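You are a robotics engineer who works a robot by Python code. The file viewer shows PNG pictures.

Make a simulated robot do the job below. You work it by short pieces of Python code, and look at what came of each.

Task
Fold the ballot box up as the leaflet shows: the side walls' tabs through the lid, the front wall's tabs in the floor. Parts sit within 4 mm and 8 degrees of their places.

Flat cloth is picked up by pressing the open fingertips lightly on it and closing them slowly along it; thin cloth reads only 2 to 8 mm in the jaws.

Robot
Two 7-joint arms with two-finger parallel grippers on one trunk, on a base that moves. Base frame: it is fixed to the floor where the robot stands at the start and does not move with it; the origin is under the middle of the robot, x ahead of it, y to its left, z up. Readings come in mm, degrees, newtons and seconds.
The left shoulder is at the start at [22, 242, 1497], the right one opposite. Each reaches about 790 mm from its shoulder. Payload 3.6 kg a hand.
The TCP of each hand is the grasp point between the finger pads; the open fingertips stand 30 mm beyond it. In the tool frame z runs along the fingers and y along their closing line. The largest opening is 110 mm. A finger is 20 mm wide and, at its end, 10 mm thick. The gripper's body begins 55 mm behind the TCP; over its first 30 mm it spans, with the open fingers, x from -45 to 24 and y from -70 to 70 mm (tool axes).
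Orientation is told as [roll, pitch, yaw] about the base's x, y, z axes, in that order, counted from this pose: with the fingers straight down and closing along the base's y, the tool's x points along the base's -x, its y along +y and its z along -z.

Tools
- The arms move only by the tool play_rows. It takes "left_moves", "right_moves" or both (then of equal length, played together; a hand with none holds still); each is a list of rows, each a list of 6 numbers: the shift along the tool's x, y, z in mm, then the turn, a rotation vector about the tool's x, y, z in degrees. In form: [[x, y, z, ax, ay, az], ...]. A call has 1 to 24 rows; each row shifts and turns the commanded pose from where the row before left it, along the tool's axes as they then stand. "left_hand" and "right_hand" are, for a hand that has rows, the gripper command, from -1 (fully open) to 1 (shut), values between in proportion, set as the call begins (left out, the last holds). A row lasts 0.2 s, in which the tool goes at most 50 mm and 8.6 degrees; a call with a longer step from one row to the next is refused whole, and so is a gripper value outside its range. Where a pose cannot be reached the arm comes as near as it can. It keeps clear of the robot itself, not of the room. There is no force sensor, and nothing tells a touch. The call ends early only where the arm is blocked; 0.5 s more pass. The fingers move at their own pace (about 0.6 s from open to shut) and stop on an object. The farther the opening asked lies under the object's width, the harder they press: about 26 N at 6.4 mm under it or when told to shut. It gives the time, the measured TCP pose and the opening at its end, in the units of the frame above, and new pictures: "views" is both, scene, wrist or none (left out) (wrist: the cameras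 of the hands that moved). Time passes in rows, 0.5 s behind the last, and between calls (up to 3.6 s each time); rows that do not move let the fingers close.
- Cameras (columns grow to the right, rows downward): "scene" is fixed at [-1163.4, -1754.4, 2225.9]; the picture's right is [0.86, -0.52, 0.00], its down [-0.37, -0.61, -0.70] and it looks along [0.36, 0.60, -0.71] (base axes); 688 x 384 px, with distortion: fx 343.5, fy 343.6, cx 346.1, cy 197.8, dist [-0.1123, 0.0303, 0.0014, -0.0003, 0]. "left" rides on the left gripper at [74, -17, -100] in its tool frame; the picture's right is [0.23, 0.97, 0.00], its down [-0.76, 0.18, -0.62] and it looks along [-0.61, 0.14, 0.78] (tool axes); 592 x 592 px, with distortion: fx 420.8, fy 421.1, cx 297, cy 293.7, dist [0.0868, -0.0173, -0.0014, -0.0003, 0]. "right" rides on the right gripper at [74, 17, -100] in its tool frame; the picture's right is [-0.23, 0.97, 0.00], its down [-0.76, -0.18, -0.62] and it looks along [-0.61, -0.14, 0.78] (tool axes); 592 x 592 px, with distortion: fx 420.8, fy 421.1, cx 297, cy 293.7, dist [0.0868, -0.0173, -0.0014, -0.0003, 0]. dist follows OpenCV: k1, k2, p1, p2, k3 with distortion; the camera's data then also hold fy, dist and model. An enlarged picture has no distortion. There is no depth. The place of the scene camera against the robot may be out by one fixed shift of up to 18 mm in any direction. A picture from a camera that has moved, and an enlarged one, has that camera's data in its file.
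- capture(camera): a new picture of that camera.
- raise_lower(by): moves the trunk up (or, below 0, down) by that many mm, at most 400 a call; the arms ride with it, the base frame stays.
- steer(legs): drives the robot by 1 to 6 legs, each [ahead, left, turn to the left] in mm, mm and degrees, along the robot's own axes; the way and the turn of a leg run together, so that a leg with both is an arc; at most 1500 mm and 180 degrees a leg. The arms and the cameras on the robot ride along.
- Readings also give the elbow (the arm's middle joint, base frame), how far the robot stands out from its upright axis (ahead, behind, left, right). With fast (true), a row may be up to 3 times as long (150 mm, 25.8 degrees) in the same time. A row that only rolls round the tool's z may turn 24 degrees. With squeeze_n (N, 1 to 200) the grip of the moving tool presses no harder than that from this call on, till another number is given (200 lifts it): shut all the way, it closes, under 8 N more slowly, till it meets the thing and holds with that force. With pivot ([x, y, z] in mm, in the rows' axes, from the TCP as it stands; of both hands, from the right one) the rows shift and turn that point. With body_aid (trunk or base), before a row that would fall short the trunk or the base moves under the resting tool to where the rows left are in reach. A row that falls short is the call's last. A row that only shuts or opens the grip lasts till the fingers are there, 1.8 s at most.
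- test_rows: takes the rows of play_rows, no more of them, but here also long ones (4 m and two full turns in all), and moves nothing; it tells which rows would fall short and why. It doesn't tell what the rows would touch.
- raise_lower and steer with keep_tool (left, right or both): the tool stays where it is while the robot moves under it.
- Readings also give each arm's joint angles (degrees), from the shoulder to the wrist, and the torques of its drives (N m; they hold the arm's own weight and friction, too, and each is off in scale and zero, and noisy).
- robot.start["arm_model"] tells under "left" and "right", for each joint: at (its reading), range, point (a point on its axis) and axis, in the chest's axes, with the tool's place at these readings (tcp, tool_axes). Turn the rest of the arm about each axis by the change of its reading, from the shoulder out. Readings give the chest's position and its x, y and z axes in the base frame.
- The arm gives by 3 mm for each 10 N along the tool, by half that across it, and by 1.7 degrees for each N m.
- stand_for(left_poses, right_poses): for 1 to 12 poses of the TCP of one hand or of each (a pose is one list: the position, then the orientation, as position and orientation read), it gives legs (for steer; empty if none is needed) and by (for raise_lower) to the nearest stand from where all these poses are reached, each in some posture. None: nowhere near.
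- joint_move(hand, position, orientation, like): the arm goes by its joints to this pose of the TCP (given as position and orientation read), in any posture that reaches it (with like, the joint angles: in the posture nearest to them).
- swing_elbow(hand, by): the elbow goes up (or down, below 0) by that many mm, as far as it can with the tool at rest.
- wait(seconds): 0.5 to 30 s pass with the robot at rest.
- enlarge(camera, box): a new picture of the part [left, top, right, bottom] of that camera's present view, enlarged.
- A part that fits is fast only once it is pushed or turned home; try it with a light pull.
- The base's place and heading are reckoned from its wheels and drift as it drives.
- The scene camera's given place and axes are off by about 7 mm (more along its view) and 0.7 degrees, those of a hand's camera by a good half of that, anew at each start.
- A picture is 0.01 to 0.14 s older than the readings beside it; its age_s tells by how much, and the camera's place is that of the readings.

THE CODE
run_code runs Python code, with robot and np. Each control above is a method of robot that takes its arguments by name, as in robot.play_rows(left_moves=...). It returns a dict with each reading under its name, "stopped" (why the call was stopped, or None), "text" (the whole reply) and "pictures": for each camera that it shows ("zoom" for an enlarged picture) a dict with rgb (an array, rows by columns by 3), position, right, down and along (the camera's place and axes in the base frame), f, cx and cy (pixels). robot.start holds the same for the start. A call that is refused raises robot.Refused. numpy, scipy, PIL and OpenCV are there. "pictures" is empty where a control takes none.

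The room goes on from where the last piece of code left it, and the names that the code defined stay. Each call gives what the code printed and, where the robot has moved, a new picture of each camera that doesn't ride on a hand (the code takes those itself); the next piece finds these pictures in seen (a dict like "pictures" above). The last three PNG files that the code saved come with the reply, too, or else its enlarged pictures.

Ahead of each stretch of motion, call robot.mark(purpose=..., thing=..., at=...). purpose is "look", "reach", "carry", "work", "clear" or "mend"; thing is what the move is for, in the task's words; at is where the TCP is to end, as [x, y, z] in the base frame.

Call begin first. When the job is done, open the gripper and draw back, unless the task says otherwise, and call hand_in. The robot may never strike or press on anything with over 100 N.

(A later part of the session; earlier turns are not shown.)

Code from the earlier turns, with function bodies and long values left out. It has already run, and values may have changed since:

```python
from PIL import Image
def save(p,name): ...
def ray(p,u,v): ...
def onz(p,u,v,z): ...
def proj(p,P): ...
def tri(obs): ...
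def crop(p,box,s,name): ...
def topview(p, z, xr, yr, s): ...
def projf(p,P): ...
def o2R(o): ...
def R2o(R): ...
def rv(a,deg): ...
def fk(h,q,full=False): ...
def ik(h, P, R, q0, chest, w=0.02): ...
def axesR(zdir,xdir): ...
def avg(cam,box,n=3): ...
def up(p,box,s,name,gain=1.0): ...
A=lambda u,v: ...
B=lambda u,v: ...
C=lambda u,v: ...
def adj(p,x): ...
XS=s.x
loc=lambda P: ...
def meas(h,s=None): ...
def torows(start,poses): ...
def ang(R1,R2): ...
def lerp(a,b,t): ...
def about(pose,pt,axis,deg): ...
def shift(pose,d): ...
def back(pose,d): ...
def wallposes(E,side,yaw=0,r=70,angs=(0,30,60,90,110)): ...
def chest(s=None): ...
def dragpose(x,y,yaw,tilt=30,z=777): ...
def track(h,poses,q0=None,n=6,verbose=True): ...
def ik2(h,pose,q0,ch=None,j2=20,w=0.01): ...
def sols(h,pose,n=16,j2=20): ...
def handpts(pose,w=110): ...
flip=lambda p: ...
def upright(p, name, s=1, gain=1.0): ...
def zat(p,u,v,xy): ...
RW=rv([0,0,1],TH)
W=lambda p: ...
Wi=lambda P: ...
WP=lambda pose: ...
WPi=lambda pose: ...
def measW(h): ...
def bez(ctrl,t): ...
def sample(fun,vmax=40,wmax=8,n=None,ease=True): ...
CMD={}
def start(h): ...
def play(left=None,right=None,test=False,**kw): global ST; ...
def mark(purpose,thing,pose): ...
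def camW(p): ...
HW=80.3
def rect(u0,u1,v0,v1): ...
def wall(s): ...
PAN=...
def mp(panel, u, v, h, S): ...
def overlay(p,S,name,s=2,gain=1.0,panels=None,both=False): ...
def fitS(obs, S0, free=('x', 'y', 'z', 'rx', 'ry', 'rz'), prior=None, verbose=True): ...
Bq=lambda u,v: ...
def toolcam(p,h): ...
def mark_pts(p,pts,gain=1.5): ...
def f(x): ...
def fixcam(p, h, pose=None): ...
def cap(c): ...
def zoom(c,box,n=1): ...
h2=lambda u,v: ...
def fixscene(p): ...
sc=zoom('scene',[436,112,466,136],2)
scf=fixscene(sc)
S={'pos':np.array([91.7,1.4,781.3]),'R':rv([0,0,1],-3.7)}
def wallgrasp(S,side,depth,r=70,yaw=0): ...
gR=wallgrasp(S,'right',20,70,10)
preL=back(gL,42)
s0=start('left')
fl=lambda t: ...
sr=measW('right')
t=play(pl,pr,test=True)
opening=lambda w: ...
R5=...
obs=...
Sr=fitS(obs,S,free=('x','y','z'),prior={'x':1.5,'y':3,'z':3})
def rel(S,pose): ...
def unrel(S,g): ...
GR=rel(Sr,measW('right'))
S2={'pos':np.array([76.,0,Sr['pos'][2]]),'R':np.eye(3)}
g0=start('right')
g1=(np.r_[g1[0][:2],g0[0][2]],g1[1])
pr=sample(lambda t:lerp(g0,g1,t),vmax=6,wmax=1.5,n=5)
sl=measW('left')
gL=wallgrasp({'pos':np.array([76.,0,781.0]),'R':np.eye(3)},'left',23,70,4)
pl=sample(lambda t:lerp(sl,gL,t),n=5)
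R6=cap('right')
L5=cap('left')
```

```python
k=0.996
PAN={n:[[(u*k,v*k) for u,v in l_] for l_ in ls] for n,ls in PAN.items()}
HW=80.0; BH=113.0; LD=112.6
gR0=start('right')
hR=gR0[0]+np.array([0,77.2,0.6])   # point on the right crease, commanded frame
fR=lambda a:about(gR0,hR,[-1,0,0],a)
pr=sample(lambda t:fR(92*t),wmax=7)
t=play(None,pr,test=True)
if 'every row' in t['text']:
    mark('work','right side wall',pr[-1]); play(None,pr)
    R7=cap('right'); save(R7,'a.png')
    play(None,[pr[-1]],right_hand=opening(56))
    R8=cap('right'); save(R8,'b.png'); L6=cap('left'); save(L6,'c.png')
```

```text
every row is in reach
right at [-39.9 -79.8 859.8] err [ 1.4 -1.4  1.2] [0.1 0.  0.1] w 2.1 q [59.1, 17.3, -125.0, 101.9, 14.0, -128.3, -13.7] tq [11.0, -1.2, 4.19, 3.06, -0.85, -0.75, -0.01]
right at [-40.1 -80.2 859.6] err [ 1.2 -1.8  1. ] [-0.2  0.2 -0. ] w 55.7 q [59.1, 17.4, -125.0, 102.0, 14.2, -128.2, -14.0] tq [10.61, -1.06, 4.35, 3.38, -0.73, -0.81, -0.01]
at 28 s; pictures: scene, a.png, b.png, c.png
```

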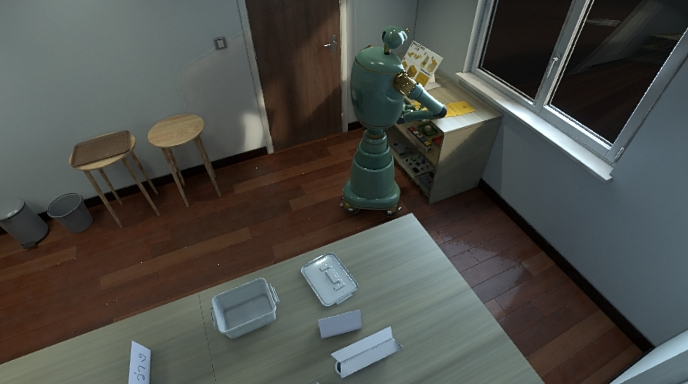

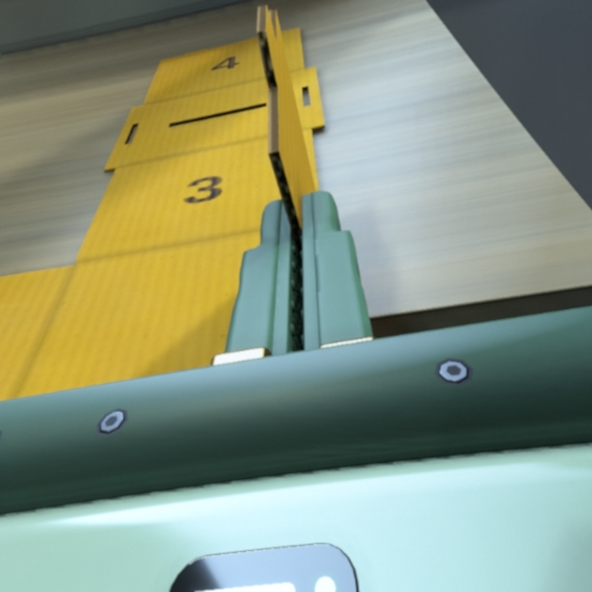

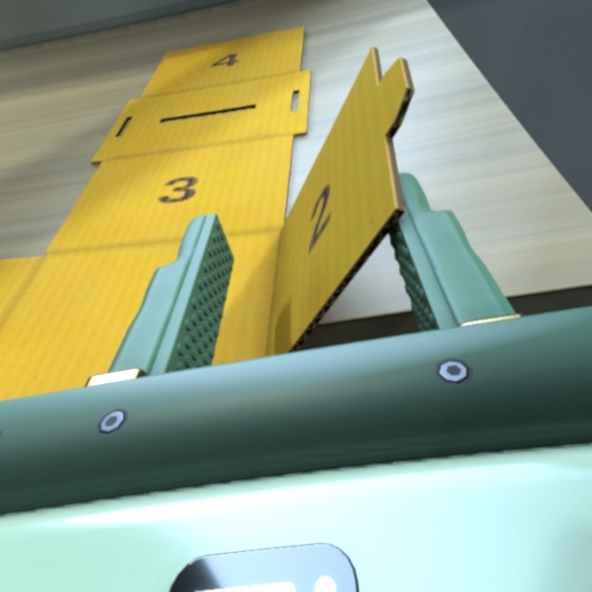

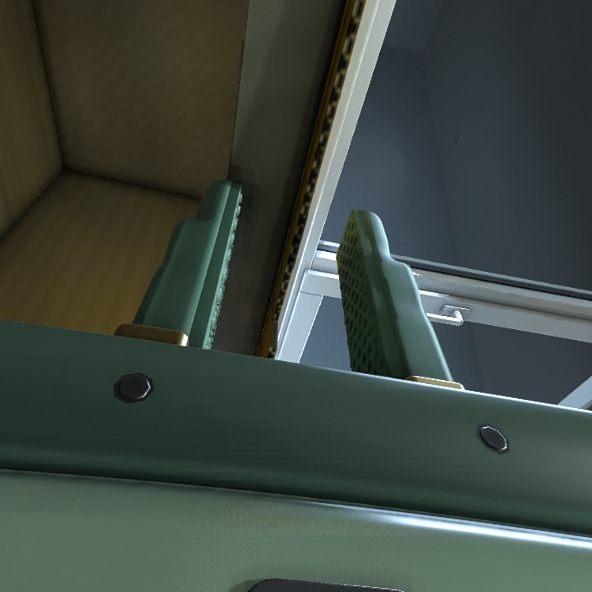

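```python
up(R8,(0,10,440,370),3,'a.png')
zz1=zoom('right',[340,150,450,260]); save(zz1,'b.png')
```

```text
at 28 s; pictures: a.png, b.png
```

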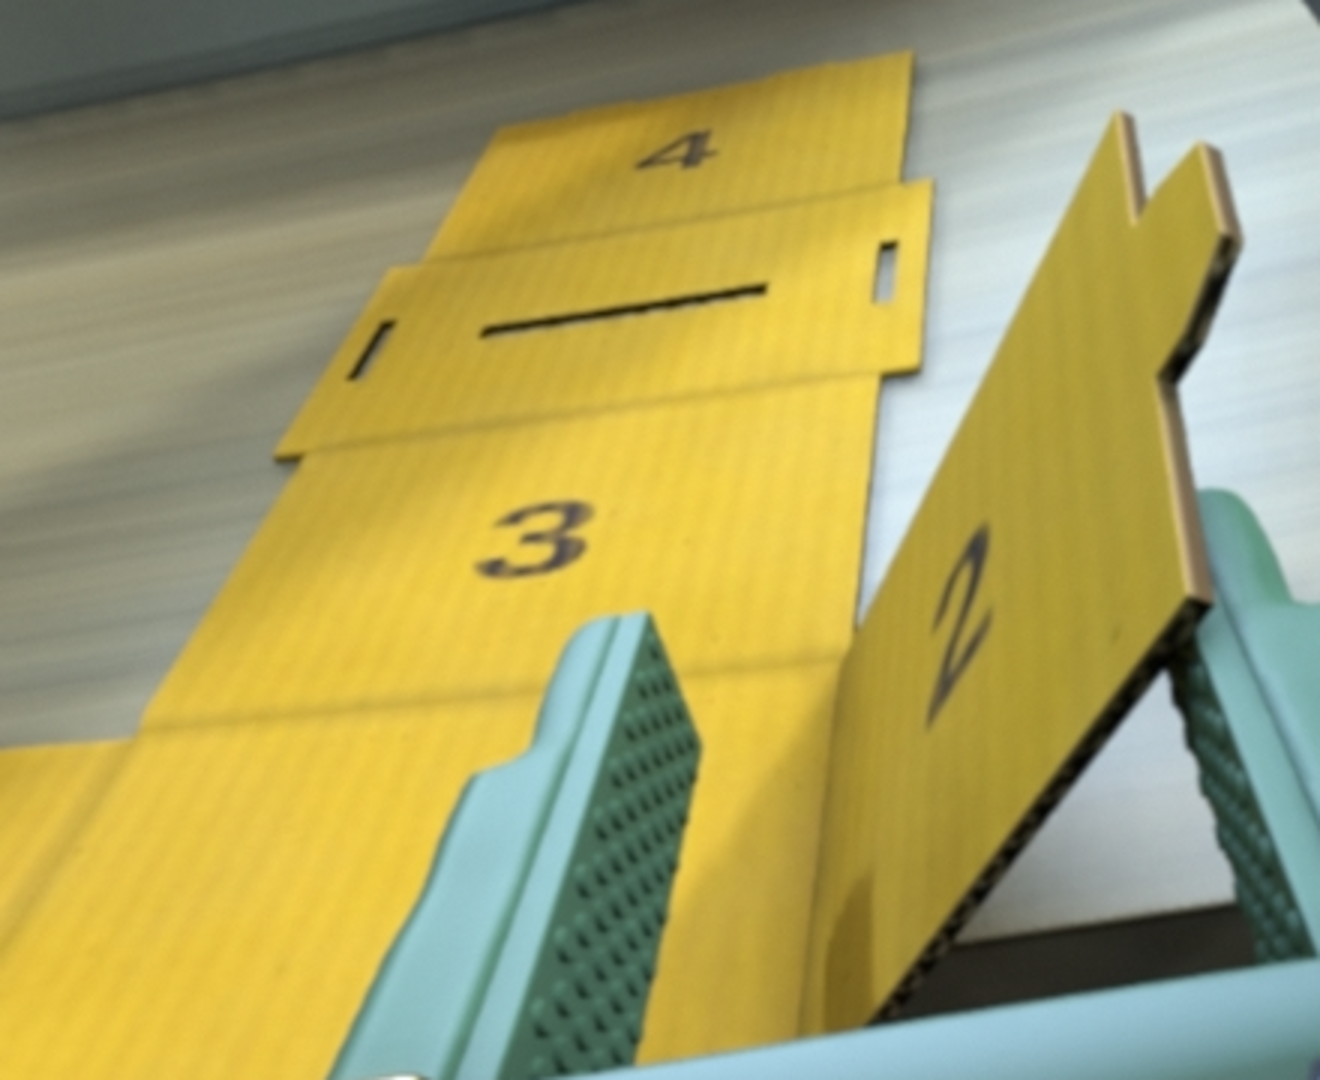

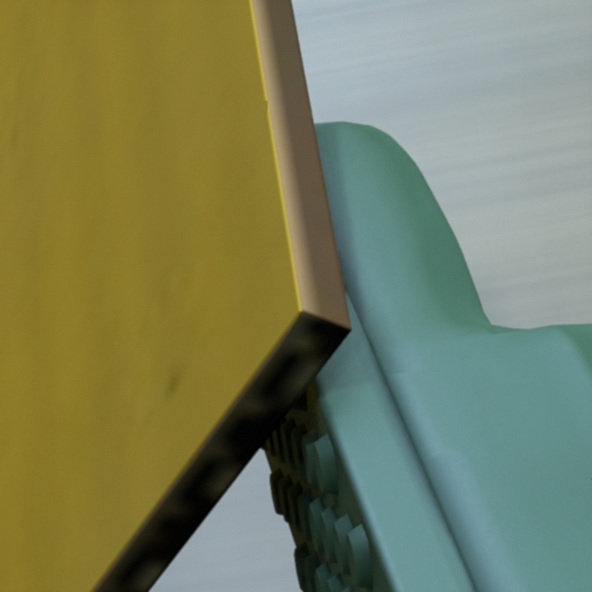

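```python
def cp(box,s): return lambda u,v:(box[0]+(u+.5)/s-.5,box[1]+(v+.5)/s-.5)
def OB(pic,conv,lst): return [(pic,pn,u*k,v*k,h,*conv(x,y)) for pn,u,v,h,x,y in lst]
c=cp((0,10),3)
obs=OB(R8,c,[('front',338.5,81.7,0,497,128),('front',338.5,-81.7,0,912,51),('lid',226.5,92.3,0,389,269),('lid',226.5,-92.3,0,933,179),('lid',113.5,92.3,0,274,457),('lid',113.5,-92.3,0,919,369),('L',-1.3,80.3,0,135,738),
('R',-108.5,-191.8,0,1188,597),('R',-108.5,-191.8,-3,1213,603),('R',-1.3,-191.8,0,1115,111),('R',-72.4,-191.8,0,1158,378),('R',-66,-204.8,0,1222,234),('R',-43.8,-204.8,0,1199,143)])
S3=fitS(obs,dict(S2,Rr=65),free=('x','y','z','rx','ry','rz','Rr'))
S3=fitS(obs,dict(S2,Rr=65),free=('x','y','z','rz','Rr'))
overlay(R8,S3,'a.png')
P,R=measW('right')
for x in(-10,10):
    for z_ in (10,30):
        q=P+R@np.array([x,27.9,z_]); n=mp('R',0,-150,1,S3)-mp('R',0,-150,0,S3); print(x,z_,(q-mp('R',0,-150,-3,S3))@n)
```

```text
pos [ 81.3  21.8 782.2] rot [0.21, 0.53, -4.94] {'Rr': np.float64(57.02)} res [ 0.9  0.3 -0.2  0.3  0.8 -0.2 -0.6 -0.  -0.4 -0.2 -0.  -0.7 -0.  -0.2
  0.3 -0.8  1.8  1.   0.   0.  -0.9  0.7 -0.6 -0.1 -0.2 -0.3]
pos [ 82.4  20.7 781.1] rot [0.0, 0.0, -4.62] {'Rr': np.float64(57.58)} res [-0.3 -1.6 -1.3 -2.6  0.4 -1.2 -1.1 -2.3  0.5 -0.3  0.4 -2.2  3.2  0.4
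  1.3 -0.2  2.6  1.3 -0.7 -0.6 -0.6  1.1 -1.1  0.4 -1.  -0.1]
-10 10 -10.287369998570615
-10 30 -10.995990759145604
10 10 1.120218201652549
10 30 0.4115974410776225
at 28 s; pictures: a.png
```

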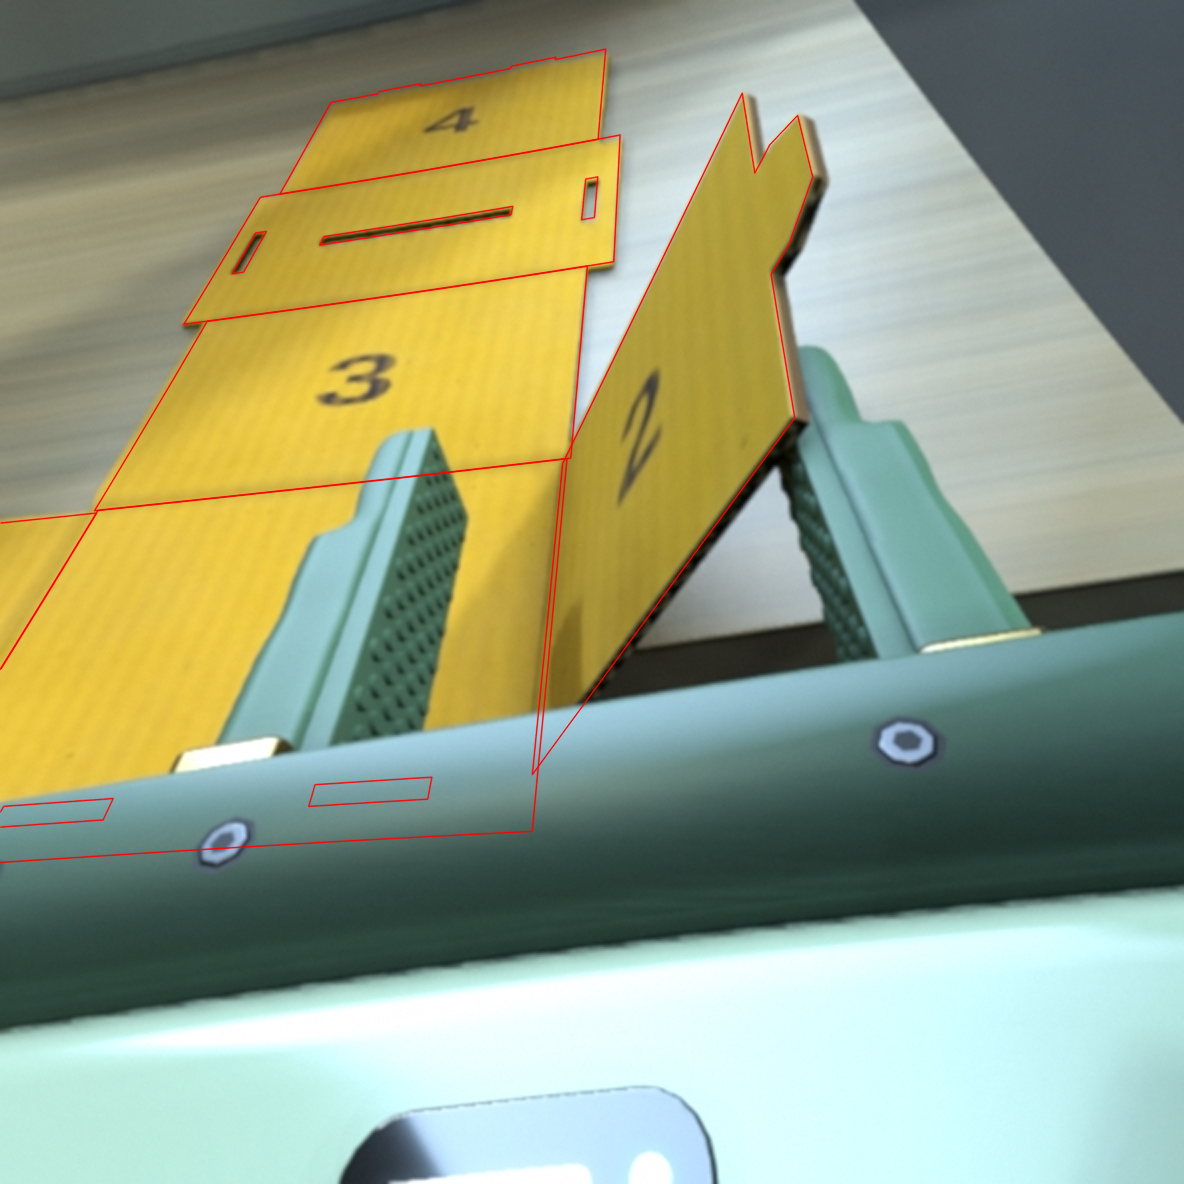

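```python
def wallpose(S,side,a,depth=21,r=77,yaw=10):
    s=1 if side=='left' else -1
    zd=np.array([np.cos(np.radians(yaw)),-s*np.sin(np.radians(yaw)),0])
    tip=np.array([-108.1+depth,s*(HW+r)+30*zd[1],-1.5]); g=(tip-30*zd,axesR(zd,[0,s,0]))
    g=about(g,[0,s*HW,-1.5],[s,0,0],a)
    return unrel(S,g)
S3={'pos':np.array([81.8,21.3,781.7]),'R':rv([0,0,1],-4.8),'Rr':57}
CMD.pop('right'); s0=measW('right'); g=wallpose(S3,'right',54)
pr=sample(lambda t:lerp(s0,g,t))
mark('reach','right side wall',g); play(None,pr)
R9=cap('right'); overlay(R9,S3,'a.png')
```

```text
right at [-46.7 -92.7 841.4] err [-1.8  1.1 -1.1] [ 0.5 -0.2  0.2] w 55.7 q [51.6, 22.0, -119.6, 99.0, -2.0, -119.9, 17.6] tq [9.72, -0.3, 3.91, 3.91, -0.8, -0.78, -0.05]
at 30 s; pictures: scene, a.png
```

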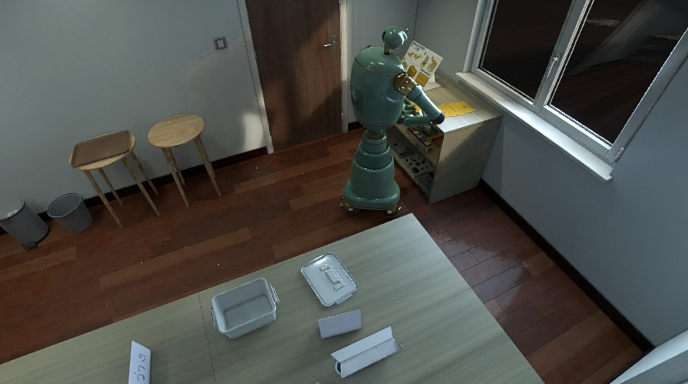

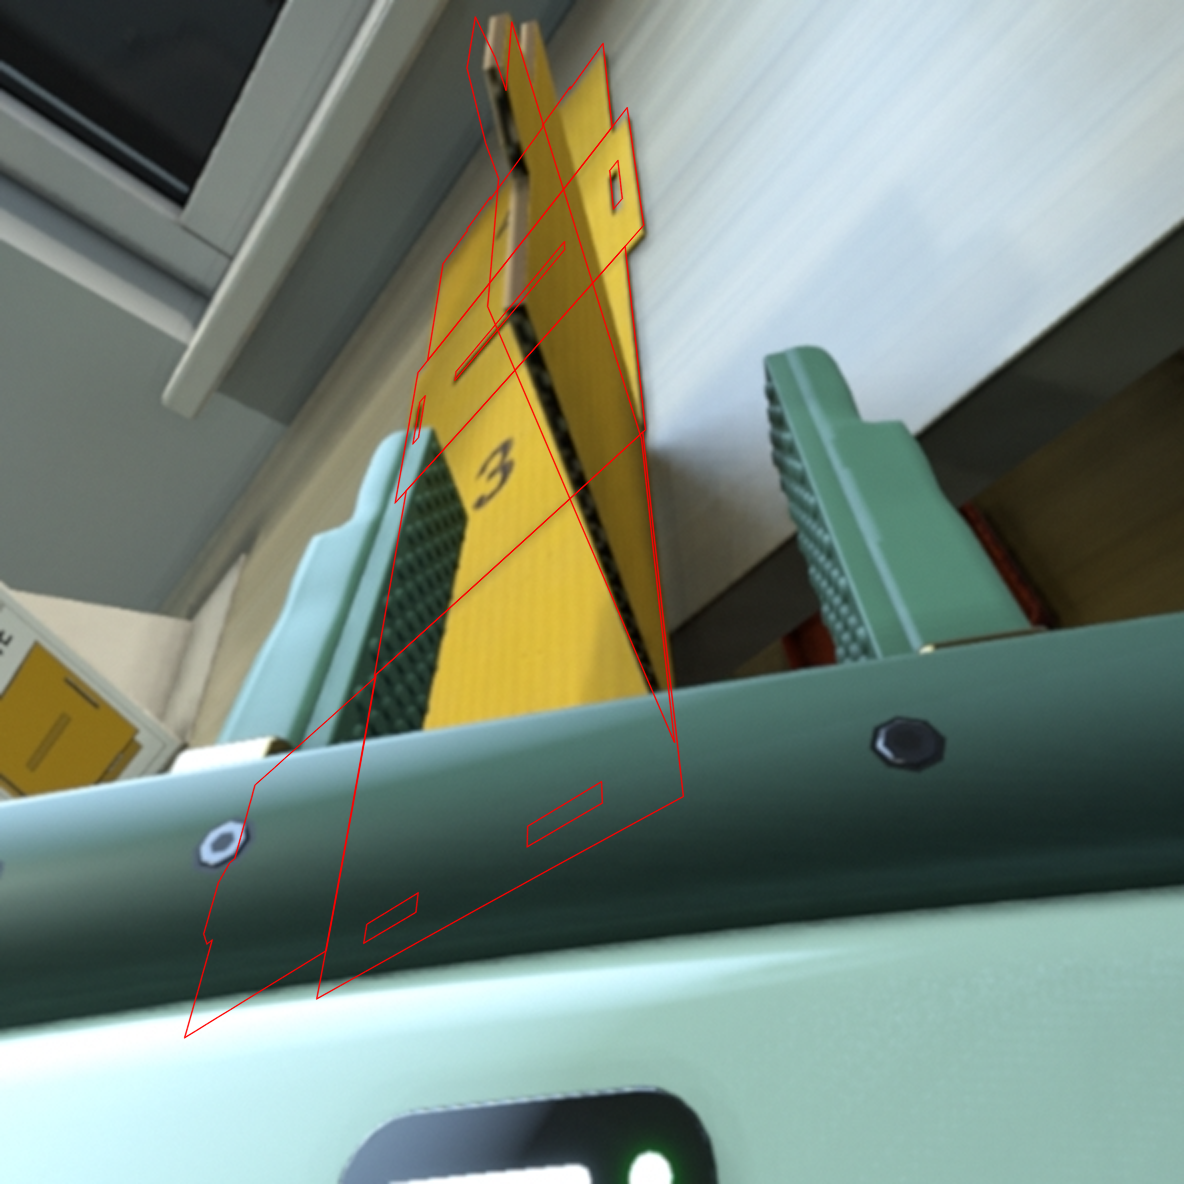

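```python
obs=OB(R9,h2,[('front',338.5,-81.7,0,603,45),('lid',226.5,-92.3,0,628,109),('lid',113.5,-92.3,0,643,231),('R',-108.5,-191.8,0,504,310),('R',-108.5,-191.8,-3,526,306),('R',-66,-204.8,0,484,70),('R',-66,-204.8,-3,504,67),('R',-1.3,-191.8,0,523,24)])
S4=fitS(obs,S3,free=('x','y','z','rz','Rr'),prior={'x':1.5,'y':1.5,'z':1,'rz':.3})
CMD.pop('right'); s0=measW('right'); g=wallpose(S4,'right',S4['Rr'])
print(g[0]-s0[0],ang(g[1],s0[1]))
mark('work','right side wall',g); play(None,[g,g],right_hand=1)
R10=cap('right'); Z10=zoom('right',[200,0,400,200]); overlay(Z10,S4,'a.png',both=True,panels=['R','lid'])
```

```text
pos [ 81.5  22.2 781.2] rot [0.0, 0.0, -4.89] {'Rr': np.float64(55.69)} res [-0.1 -0.2 -0.6  0.2  0.  -1.7  0.2  0.6  0.5 -0.3 -0.1  0.7 -0.3 -0.9
 -0.3  0.1 -0.2  0.6 -0.5 -0.3]
[1.5 1.9 1.9] 2.2143427867024306
right at [-44.  -90.1 843.7] err [1.2 0.7 0.4] [-0.3  0.  -0.2] w 1.9 q [52.4, 21.1, -120.0, 99.0, 0.7, -121.3, 16.2] tq [9.54, -0.15, 3.53, 3.86, -0.52, -0.59, -0.03]
at 31 s; pictures: scene, a.png
```

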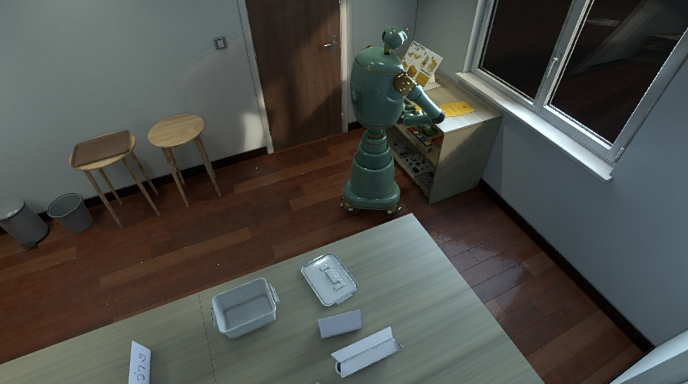

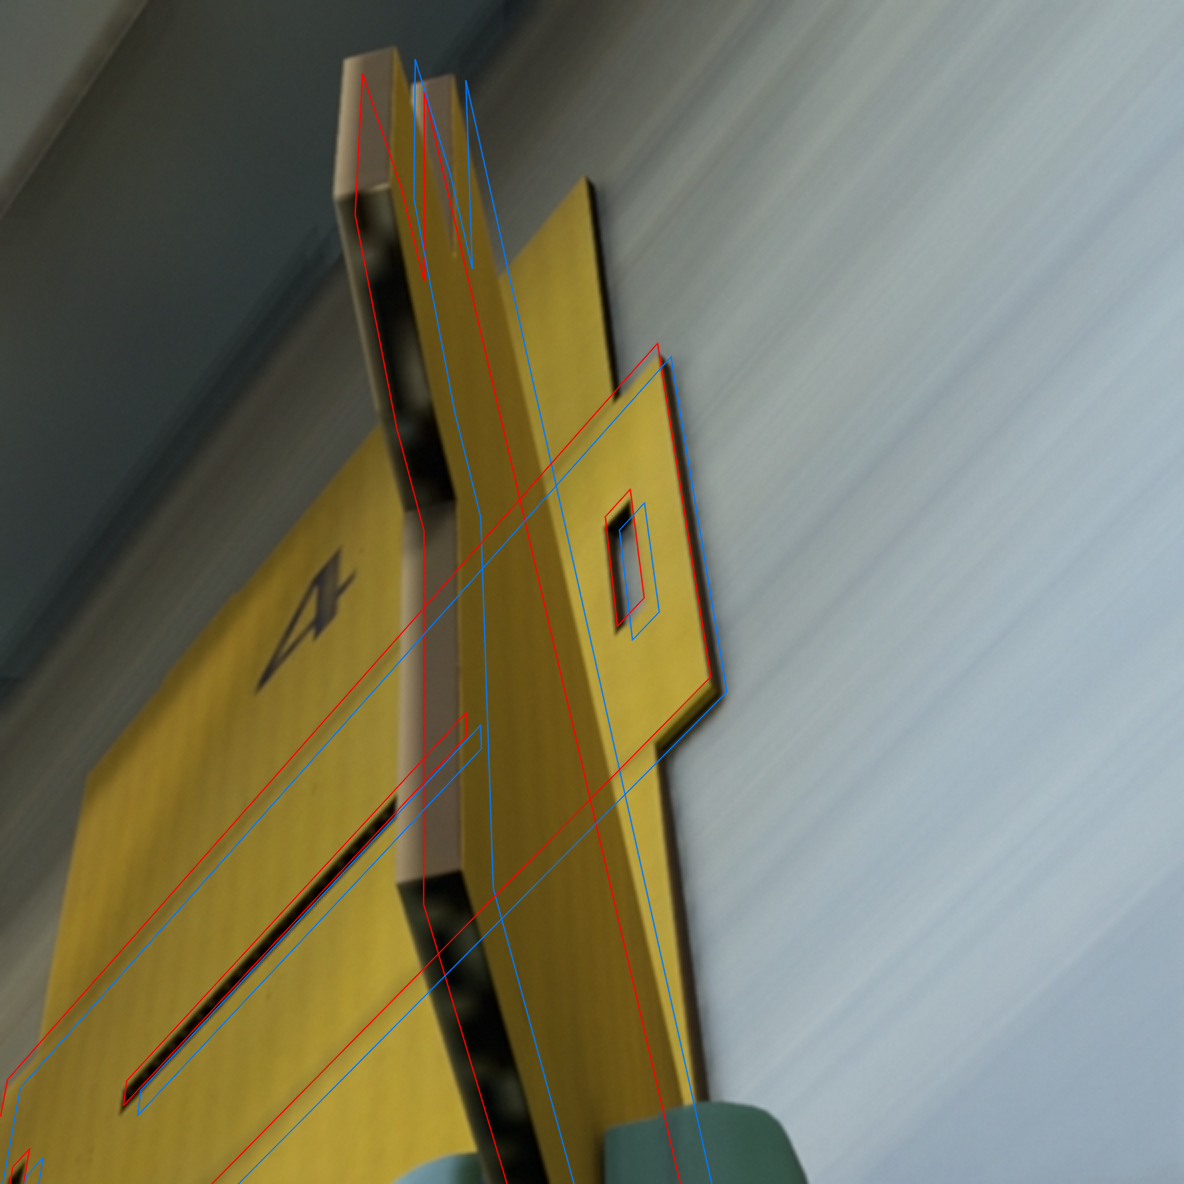

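```python
def wall_in_tool(obs,h,side,S0,extra=()):
    # fit the wall alone; gives the crease in the tool frame
    key='L' if side=='left' else 'Rr'; s=1 if side=='left' else -1
    Sw=fitS(obs,S0,free=('x','y','z','rx','ry','rz'),prior={'rx':.5,'ry':.7,'rz':.7})
    P,R=measW(h)
    a=R.T@(mp('floor',-108,s*HW,-1.5,Sw)-P); b=R.T@(mp('floor',0,s*HW,-1.5,Sw)-P); t=R.T@(mp(key[0],-55,s*204,-1.5,Sw)-P)
    print('crease front',a,'back',b,'tab',t); return a,b,t
obs=OB(Z10,h2,[('R',-43.8,-204.8,0,343,60),('R',-66,-204.8,0,333,198),('R',-72.4,-191.8,0,403,513),('R',-108.5,-191.8,0,397,884),('R',-1.3,-191.8,0,412,86),('R',-43.8,-204.8,-3,395,47),('R',-66,-204.8,-3,389,188),('R',-72.4,-191.8,-3,455,500),('R',-108.5,-191.8,-3,462,871),('R',-1.3,-191.8,-3,454,75)])
ca,cb,ct=wall_in_tool(obs,'right','right',S4)
P,R=start('right'); print(P+R@ca,P+R@cb)
```

```text
pos [ 81.7  22.5 781.9] rot [-0.03, 0.25, -4.87] {'Rr': np.float64(55.69)} res [ 0.   0.3 -0.1  0.3 -0.2  0.6 -0.5  0.  -0.2 -0.2  0.1  0.1  0.3 -0.7
  0.6  0.4  0.2 -0.4 -0.3 -0.3 -0.   0.4  0. ]
crease front [-73.6  -0.4  20.6] back [-55.4  -0.5 127.1] tab [57.6  0.1 52. ]
[-34.  -48.4 780.7] [ 73.6 -57.2 780.2]
at 31 s; pictures: none, as the robot has not moved
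```

```python
gR0=start('right'); P,R=gR0
ax=R@(cb-ca); ax[2]=0; ax/=np.linalg.norm(ax); yaw0=np.degrees(np.arctan2(ax[1],ax[0]))
hb=P+R@cb; hb[2]=780.5
a0=55.7; tgt=np.array([76.,-80,780.5])
def fR(a,t):
    p=about(gR0,hb,-ax,a-a0)
    p=about(p,hb,[0,0,1],-yaw0*t)
    return shift(p,(tgt-hb)*t)
sm=lambda t:(lambda x:x*x*(3-2*x))(min(1,max(0,t)))
pr=sample(lambda t:fR(a0+(126.3-a0)*t,sm(t*1.3)),wmax=7)
pr+=[pr[-1]]+sample(lambda t:fR(126.3-36.3*t,1),wmax=7.5)
print(len(pr),yaw0)
t=play(None,pr,test=True)
if 'every row' in t['text']:
    mark('work','right side wall',pr[-1]); play(None,pr)
    Z11=zoom('right',[200,0,400,200]); R11=cap('right')
    play(None,[pr[-1]],right_hand=opening(40))
    Z12=zoom('right',[200,0,400,200]); R12=cap('right')
    Image.fromarray(np.hstack([Z11['rgb'],Z12['rgb']])).save('a.png'); Image.fromarray(np.hstack([R11['rgb'],R12['rgb']])).save('b.png')
```

```text
19 -4.683109140521442
every row is in reach
right at [-38.9 -80.8 856.8] err [ 0.8 -0.5  0.1] [-0.5  0.  -0.3] w 1.9 q [58.5, 17.4, -124.4, 101.2, 13.1, -127.9, -12.8] tq [10.5, -1.28, 3.92, 2.88, -0.63, -0.39, 0.05]
right at [-38.5 -80.9 856.4] err [ 1.2 -0.6 -0.3] [-0.5 -0.1 -0.2] w 40.1 q [58.5, 17.4, -124.4, 101.1, 13.1, -127.7, -12.7] tq [10.59, -1.64, 4.4, 3.2, -0.75, -0.8, -0.01]
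at 35 s; pictures: scene, a.png, b.png
```

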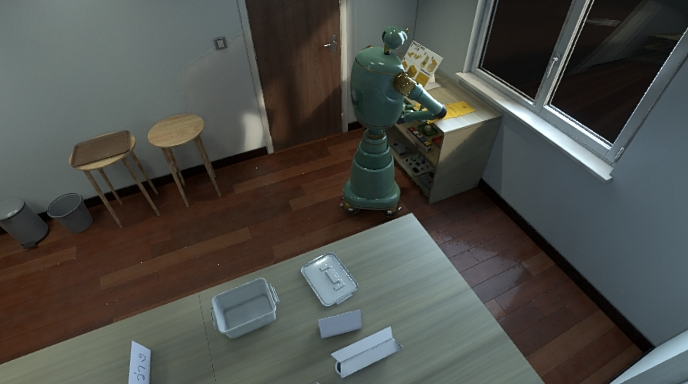

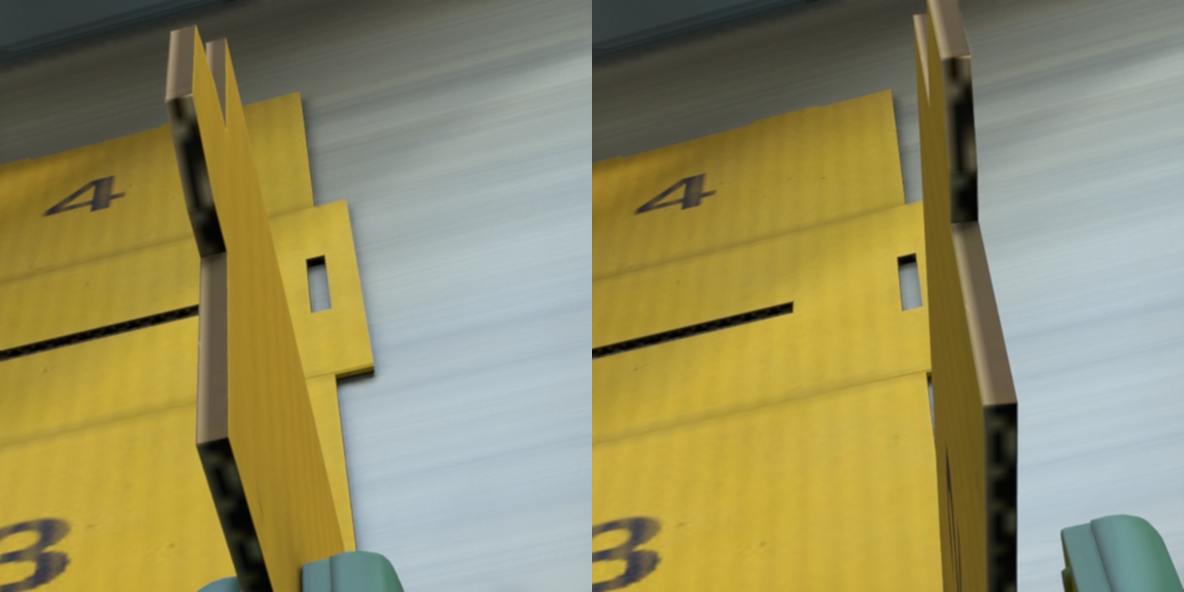

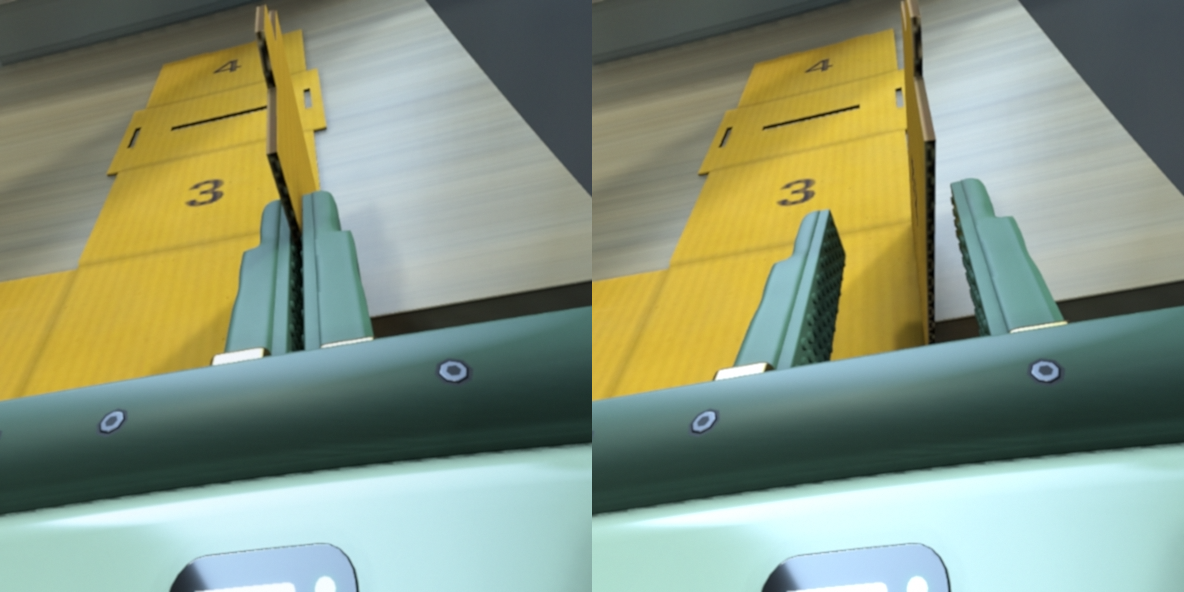

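```python
idn=lambda u,v:(u,v)
o11=OB(Z11,idn,[('R',-43.8,-204.8,0,171,30),('R',-66,-204.8,0,166,99),('R',-72.4,-191.8,0,201,257),('R',-108.5,-191.8,0,197,444),('R',-1.3,-191.8,0,206,43),('R',-43.8,-204.8,-3,196,25),('R',-66,-204.8,-3,193,94),('R',-72.4,-191.8,-3,226,251),('R',-108.5,-191.8,-3,229,437),('R',-1.3,-191.8,-3,226,38),
 ('front',338.5,-81.7,0,299,92),('lid',226.5,-92.3,0,346,200),('lid',113.5,-92.3,0,373,366),('lid',188,-77.5,0,306,258),('lid',188,-83,0,325,256),('lid',151.5,-77.5,0,311,313),('lid',151.5,-83,0,331,309)])
up(R12,(0,10,440,370),3,'a.png')
q=lambda u,v:(u-592,v)
o12=OB(Z12,q,[('R',-66,-204.8,0,944,57),('R',-66,-204.8,-3,971,55),('R',-72.4,-191.8,0,952,223),('R',-72.4,-191.8,-3,978,221),('R',-108.5,-191.8,0,983,404),('R',-108.5,-191.8,-3,1017,403),('R',-1.3,-191.8,0,914,15),
 ('front',338.5,-81.7,0,890,90),('lid',188,-77.5,0,897,256),('lid',188,-83,0,916,254),('lid',151.5,-77.5,0,902,311),('lid',151.5,-83,0,922,307),('lid',174,-45,0,793,301)])
S5=fitS(o11,dict(S2,Rr=90),free=('x','y','z','rz','Rr'),prior={'z':1})
S6=fitS(o12,dict(S2,Rr=82),free=('x','y','z','rz','Rr'),prior={'z':1})
```

```text
pos [ 78.   -2.9 782. ] rot [0.0, 0.0, -0.58] {'Rr': np.float64(90.74)} res [-0.1  0.6 -0.4  1.  -0.2  1.  -0.4  0.5 -0.1 -0.6  0.3 -0.2  0.3 -0.
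  0.9  0.6  0.4  0.2  0.2 -0.9 -0.2 -4.6 -0.4 -4.5 -0.1 -3.6 -0.2 -3.3
 -0.7 -4.1 -0.  -3.5 -0.4 -3.6 -1.6]
pos [ 77.6  -2.8 782.3] rot [0.0, 0.0, -0.39] {'Rr': np.float64(82.29)} res [-1.2  0.5  0.2  0.1 -0.5  0.6  0.8  0.3  0.1  0.7  1.  -0.1 -0.4 -0.4
 -0.2 -3.6 -0.1 -2.5 -0.6 -3.3  0.1 -2.7 -0.2 -2.9 -0.  -2.5 -1.2]
at 35 s; pictures: a.png
```

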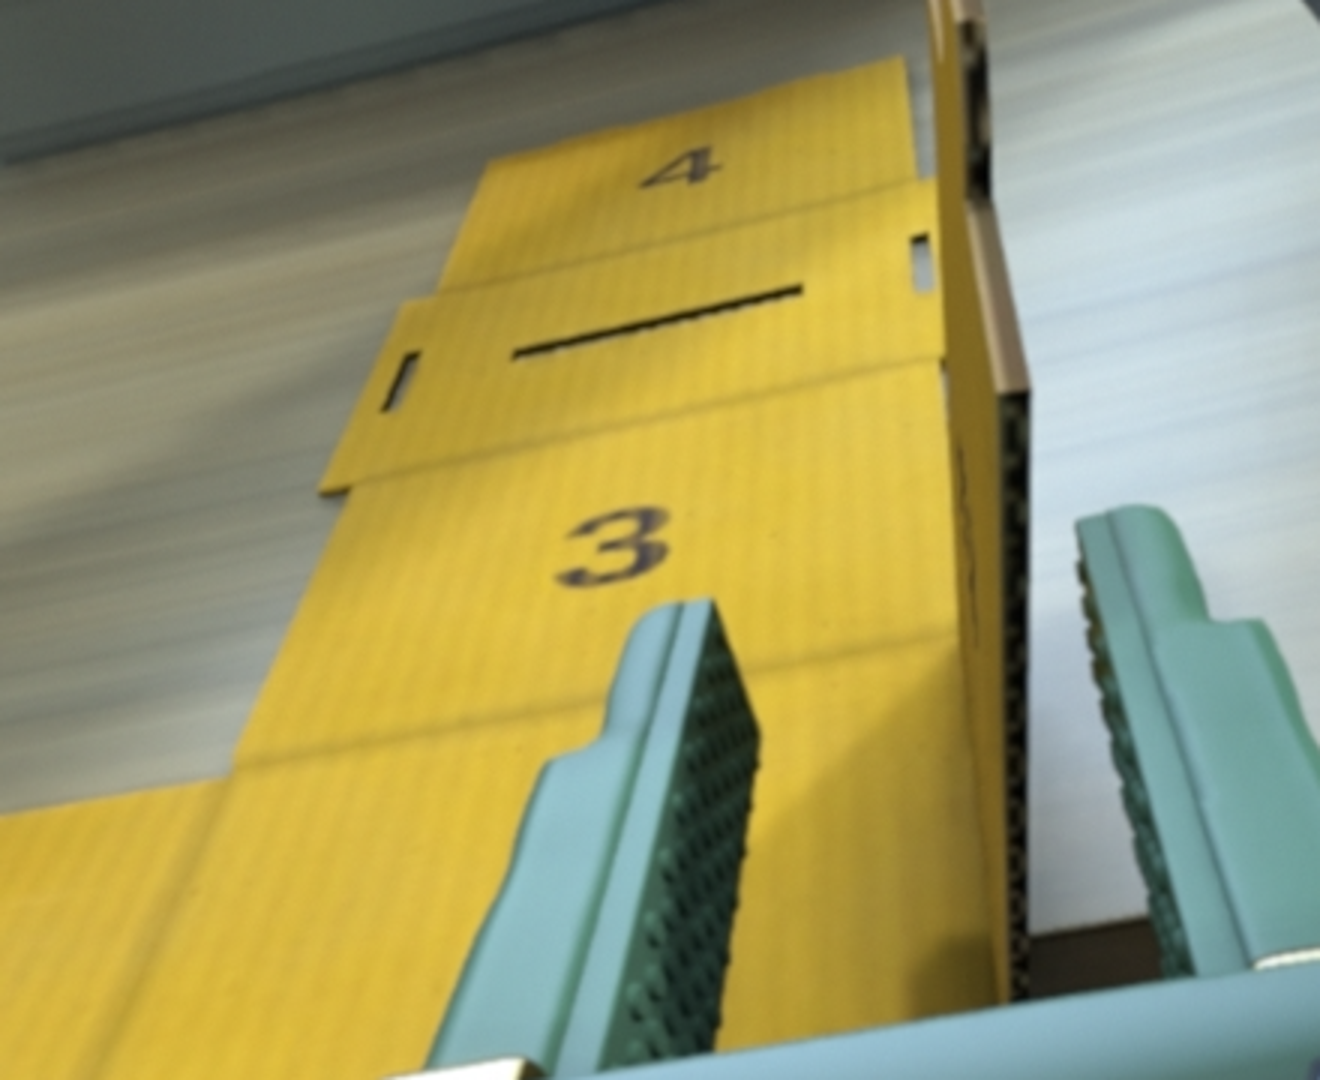

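```python
def cycle(h,f,a_from,a_max,a_end=89.4,close=True):
    A=lambda ps:(ps,None) if h=='left' else (None,ps)
    if close: play(*A([f(a_from),f(a_from)]),**{h+'_hand':1})
    ps=sample(lambda t:f(a_from+(a_max-a_from)*t),wmax=7); ps+=[ps[-1]]+sample(lambda t:f(a_max+(a_end-a_max)*t),wmax=7.5)
    t=play(*A(ps),test=True)
    if 'every row' not in t['text']: return False
    play(*A(ps)); return True
mark('work','right side wall',fR(90,1))
play(None,[fR(81.6,1)],right_hand=opening(14))
if cycle('right',lambda a:fR(a,1),81.6,135.2):
    Z13=zoom('right',[200,0,400,200])
    play(None,[fR(89.4,1)],right_hand=opening(24))
    Z14=zoom('right',[200,0,400,200]); R14=cap('right')
    Image.fromarray(np.hstack([Z13['rgb'],Z14['rgb']])).save('a.png')
```

```text
right at [-39.7 -92.  856.2] err [-0.  -0.6  0.4] [-0.4  0.3 -0.4] w 14.1 q [59.2, 19.7, -125.6, 102.5, 10.3, -125.4, -4.9] tq [9.9, -1.21, 4.58, 3.16, -0.69, -0.9, -0.02]
right at [-39.5 -92.  855.9] err [ 0.2 -0.6  0.1] [-0.5  0.2 -0.3] w 2.5 q [59.3, 19.7, -125.7, 102.5, 10.2, -125.2, -4.9] tq [10.7, -0.38, 4.15, 3.15, -0.73, -0.77, 0.0]
every row is in reach
right at [-38.2 -81.3 855.2] err [ 1.5 -0.2 -1.5] [-0.5  0.  -0.1] w 2.5 q [57.1, 18.5, -122.6, 101.1, 9.9, -125.5, -15.0] tq [9.68, -0.21, 4.0, 2.89, -0.69, -0.59, -0.02]
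right at [-36.8 -82.1 856. ] err [ 2.9 -1.  -0.7] [-0.5  0.  -0. ] w 24.3 q [57.1, 18.5, -122.6, 101.0, 9.9, -125.4, -14.9] tq [10.45, -1.67, 4.43, 3.29, -0.77, -0.84, -0.05]
at 42 s; pictures: scene, a.png
```

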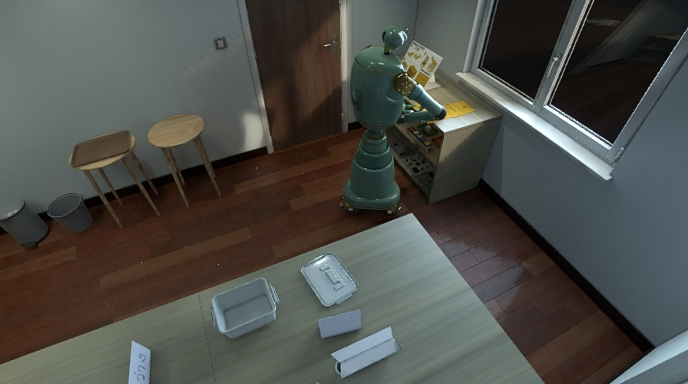

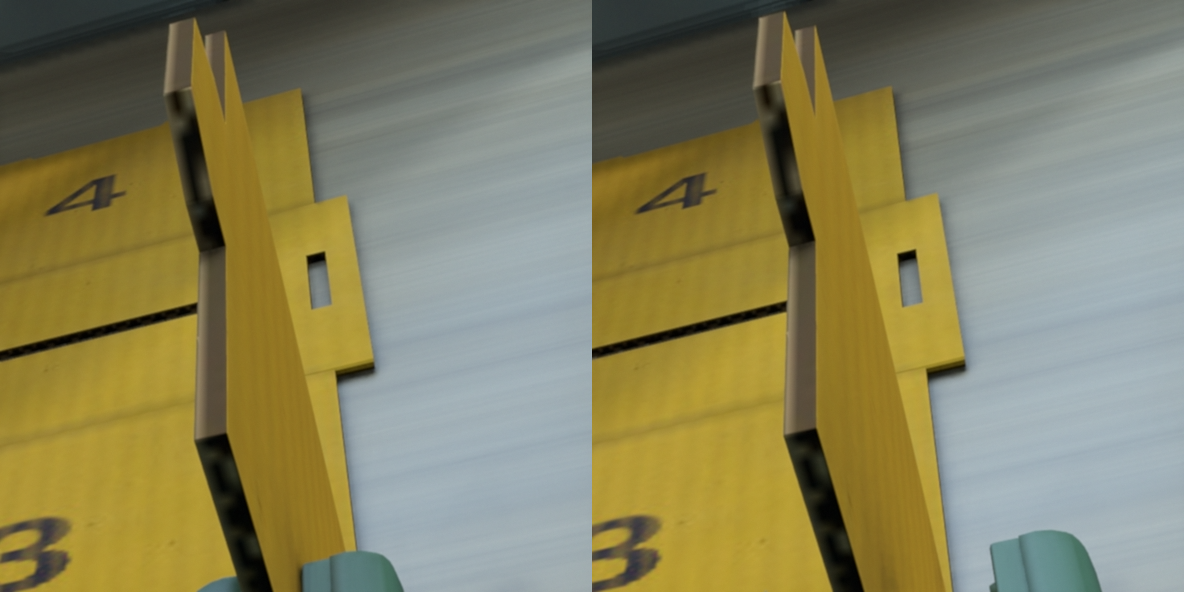

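```python
o14=OB(Z14,q,[('R',-43.8,-204.8,0,759,17),('R',-66,-204.8,0,754,87),('R',-72.4,-191.8,0,790,246),('R',-108.5,-191.8,0,784,435),('R',-1.3,-191.8,0,795,31),('R',-43.8,-204.8,-3,785,11),('R',-66,-204.8,-3,781,82),('R',-72.4,-191.8,-3,815,240),('R',-108.5,-191.8,-3,816,429),('R',-1.3,-191.8,-3,815,26),
 ('front',338.5,-81.7,0,891,86),('lid',226.5,-92.3,0,937,193),('lid',113.5,-92.3,0,964,358),('lid',188,-77.5,0,897,253),('lid',188,-83,0,916,250),('lid',151.5,-77.5,0,902,307),('lid',151.5,-83,0,922,303)])
S7=fitS(o14,dict(S2,Rr=90),free=('x','y','z','rz','Rr','ry'),prior={'z':1})
L7=cap('left'); ZL7=zoom('left',[250,0,450,200]); overlay(ZL7,S7,'a.png',both=True,panels=['L'],gain=1.2)
```

```text
pos [ 75.8  -2.8 782.9] rot [0.0, 0.49, -0.27] {'Rr': np.float64(89.98)} res [-0.2  0.2 -0.8 -0.4 -0.6  1.  -0.7  0.1  0.2  0.8  0.1 -0.3  0.3 -1.5
  0.7  0.5  0.6 -0.7  0.5  0.5 -0.2 -0.3 -0.1 -0.5  0.2  0.4  0.   0.1
 -0.4 -0.4  0.2  0.1 -0.1 -0.1 -0.7]
at 42 s; pictures: a.png
```

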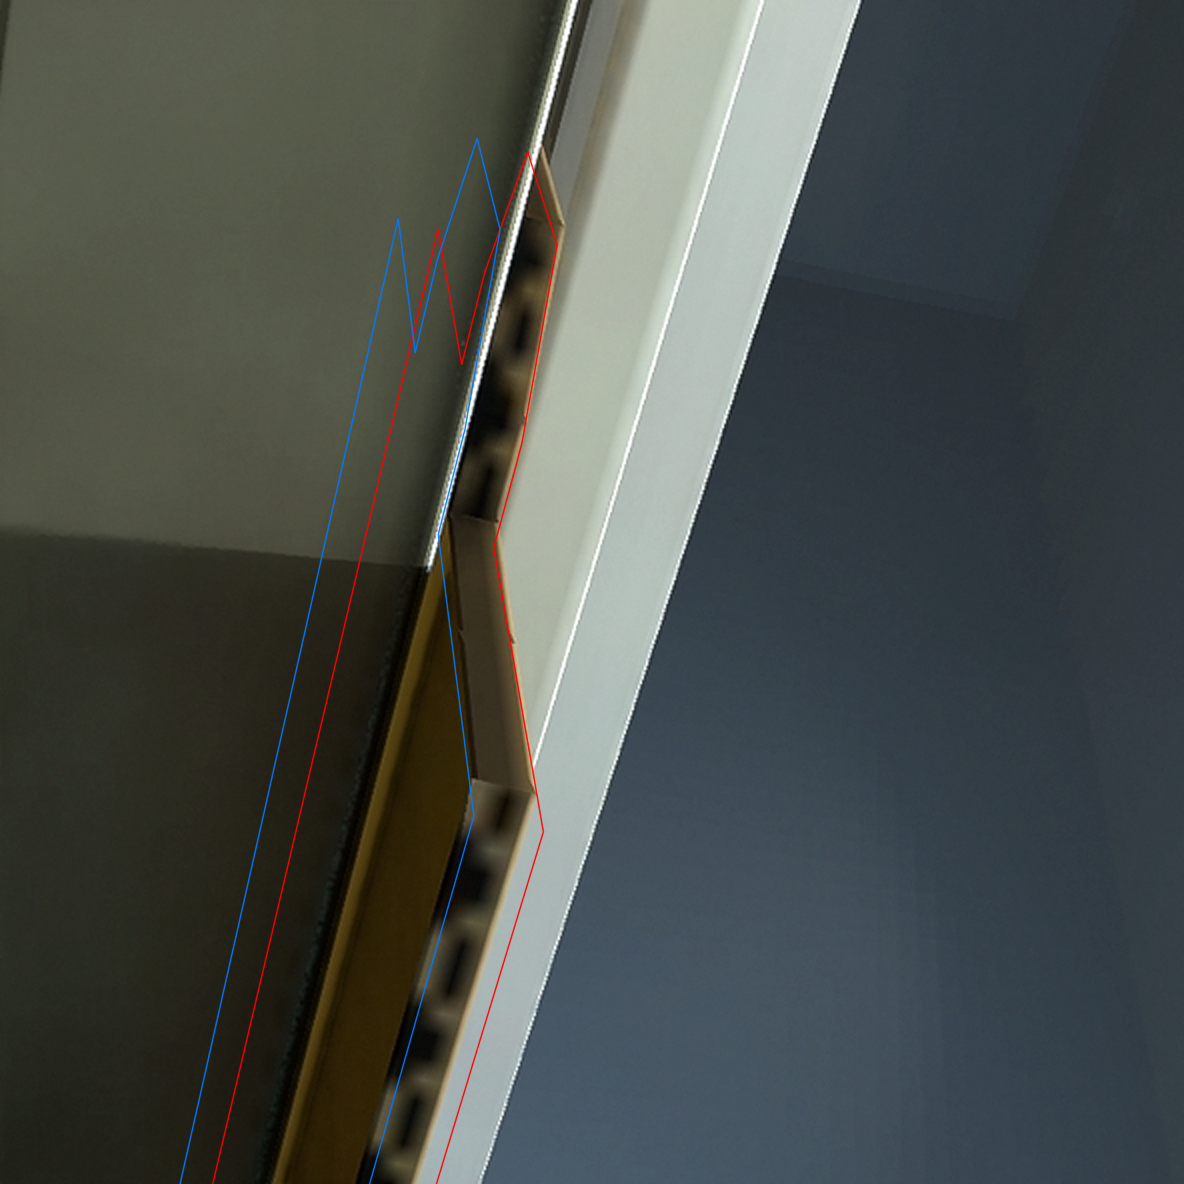

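```python
obs=OB(ZL7,h2,[('L',-108.5,191.8,0,535,793),('L',-108.5,191.8,-3,470,779),('L',-72.4,191.8,0,499,522),('L',-72.4,191.8,-3,449,514),('L',-66,204.8,0,564,226)])
S7f={'pos':np.array([76.,-2.8,781.7]),'R':rv([0,0,1],-0.3),'Rr':90,'L':0}
S8=fitS(obs,S7f,free=('x','y','z'),prior={'x':2})
print(rel(S8,measW('left'))[0], rel(S8,start('left'))[0])
CMD.pop('left'); sl=measW('left')
gL0=(sl[0]+[0,0,S8['pos'][2]-1.5-sl[0][2]],wallpose(S8,'left',0,yaw=4)[1])
# right hand: back out, then to the side, turned toward the lid's coming place
sr=start('right')
waitR=(np.array([-20,-235,900.]),axesR([np.cos(np.radians(45)),np.sin(np.radians(45)),0],[0,0,1]))
pr=sample(lambda t:bez([sr,back(sr,70),shift(back(sr,70),[0,-40,0]),shift(waitR,[-60,0,-10]),waitR],t))
for p in pr: print(p[0],p[0]+30*p[1][:,2])
pl=[gL0]*len(pr)
t=play(pl,pr,test=True)
if 'every row' in t['text']:
    mark('clear','right side wall',waitR); play(pl,pr,left_hand=1)
    ZL8=zoom('left',[250,0,450,200]); overlay(ZL8,S8,'a.png',both=True,panels=['L'],gain=1.2); R15=cap('right'); overlay(R15,dict(S8,Rr=90),'b.png')
```

```text
pos [ 78.2  -2.4 783.7] rot [0.0, 0.0, -0.3] {'L': 0, 'Rr': 90} res [ 1.   0.4  0.4  0.1 -0.2  0.3 -1.  -0.6 -0.4 -0.3  1.1]
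[-118.9  154.2   -4.5] [-118.5  154.2   -4.2]
[-57.  -82.3 859.7] [-27.4 -82.3 854.6]
[-86.2 -98.9 866.4] [-56.6 -97.6 861.5]
[ -93.1 -127.5  872.2] [ -63.8 -122.6  868.1]
[ -90.2 -151.6  876.6] [ -61.5 -143.2  873.3]
[ -83.5 -173.5  880.9] [ -56.  -161.7  878.5]
[ -73.8 -194.1  885.4] [ -47.9 -179.   883.7]
[ -60.3 -213.5  890.3] [ -36.3 -195.5  889.4]
[ -36.9 -231.5  896.7] [ -15.2 -210.8  896.5]
[ -20. -235.  900.] [   1.2 -213.8  900. ]
every row is in reach
left at [-39.1 152.6 782.6] err [0.8 0.2 0.4] [-0.3  0.3  0.4] w 2.0 q [27.2, 29.9, -92.5, 80.7, -48.2, -90.4, 65.3] tq [7.79, 1.79, 1.5, 3.74, -0.72, -1.08, -0.12]
right at [ -20.2 -234.2  899.7] err [-0.2  0.8 -0.3] [-0.4  0.3 -0.2] w 24.3 q [78.2, 53.2, -142.8, 98.3, -75.2, -75.3, 5.6] tq [10.85, 2.79, 3.62, 1.55, -0.13, -0.83, -0.02]
at 44 s; pictures: scene, a.png, b.png
```

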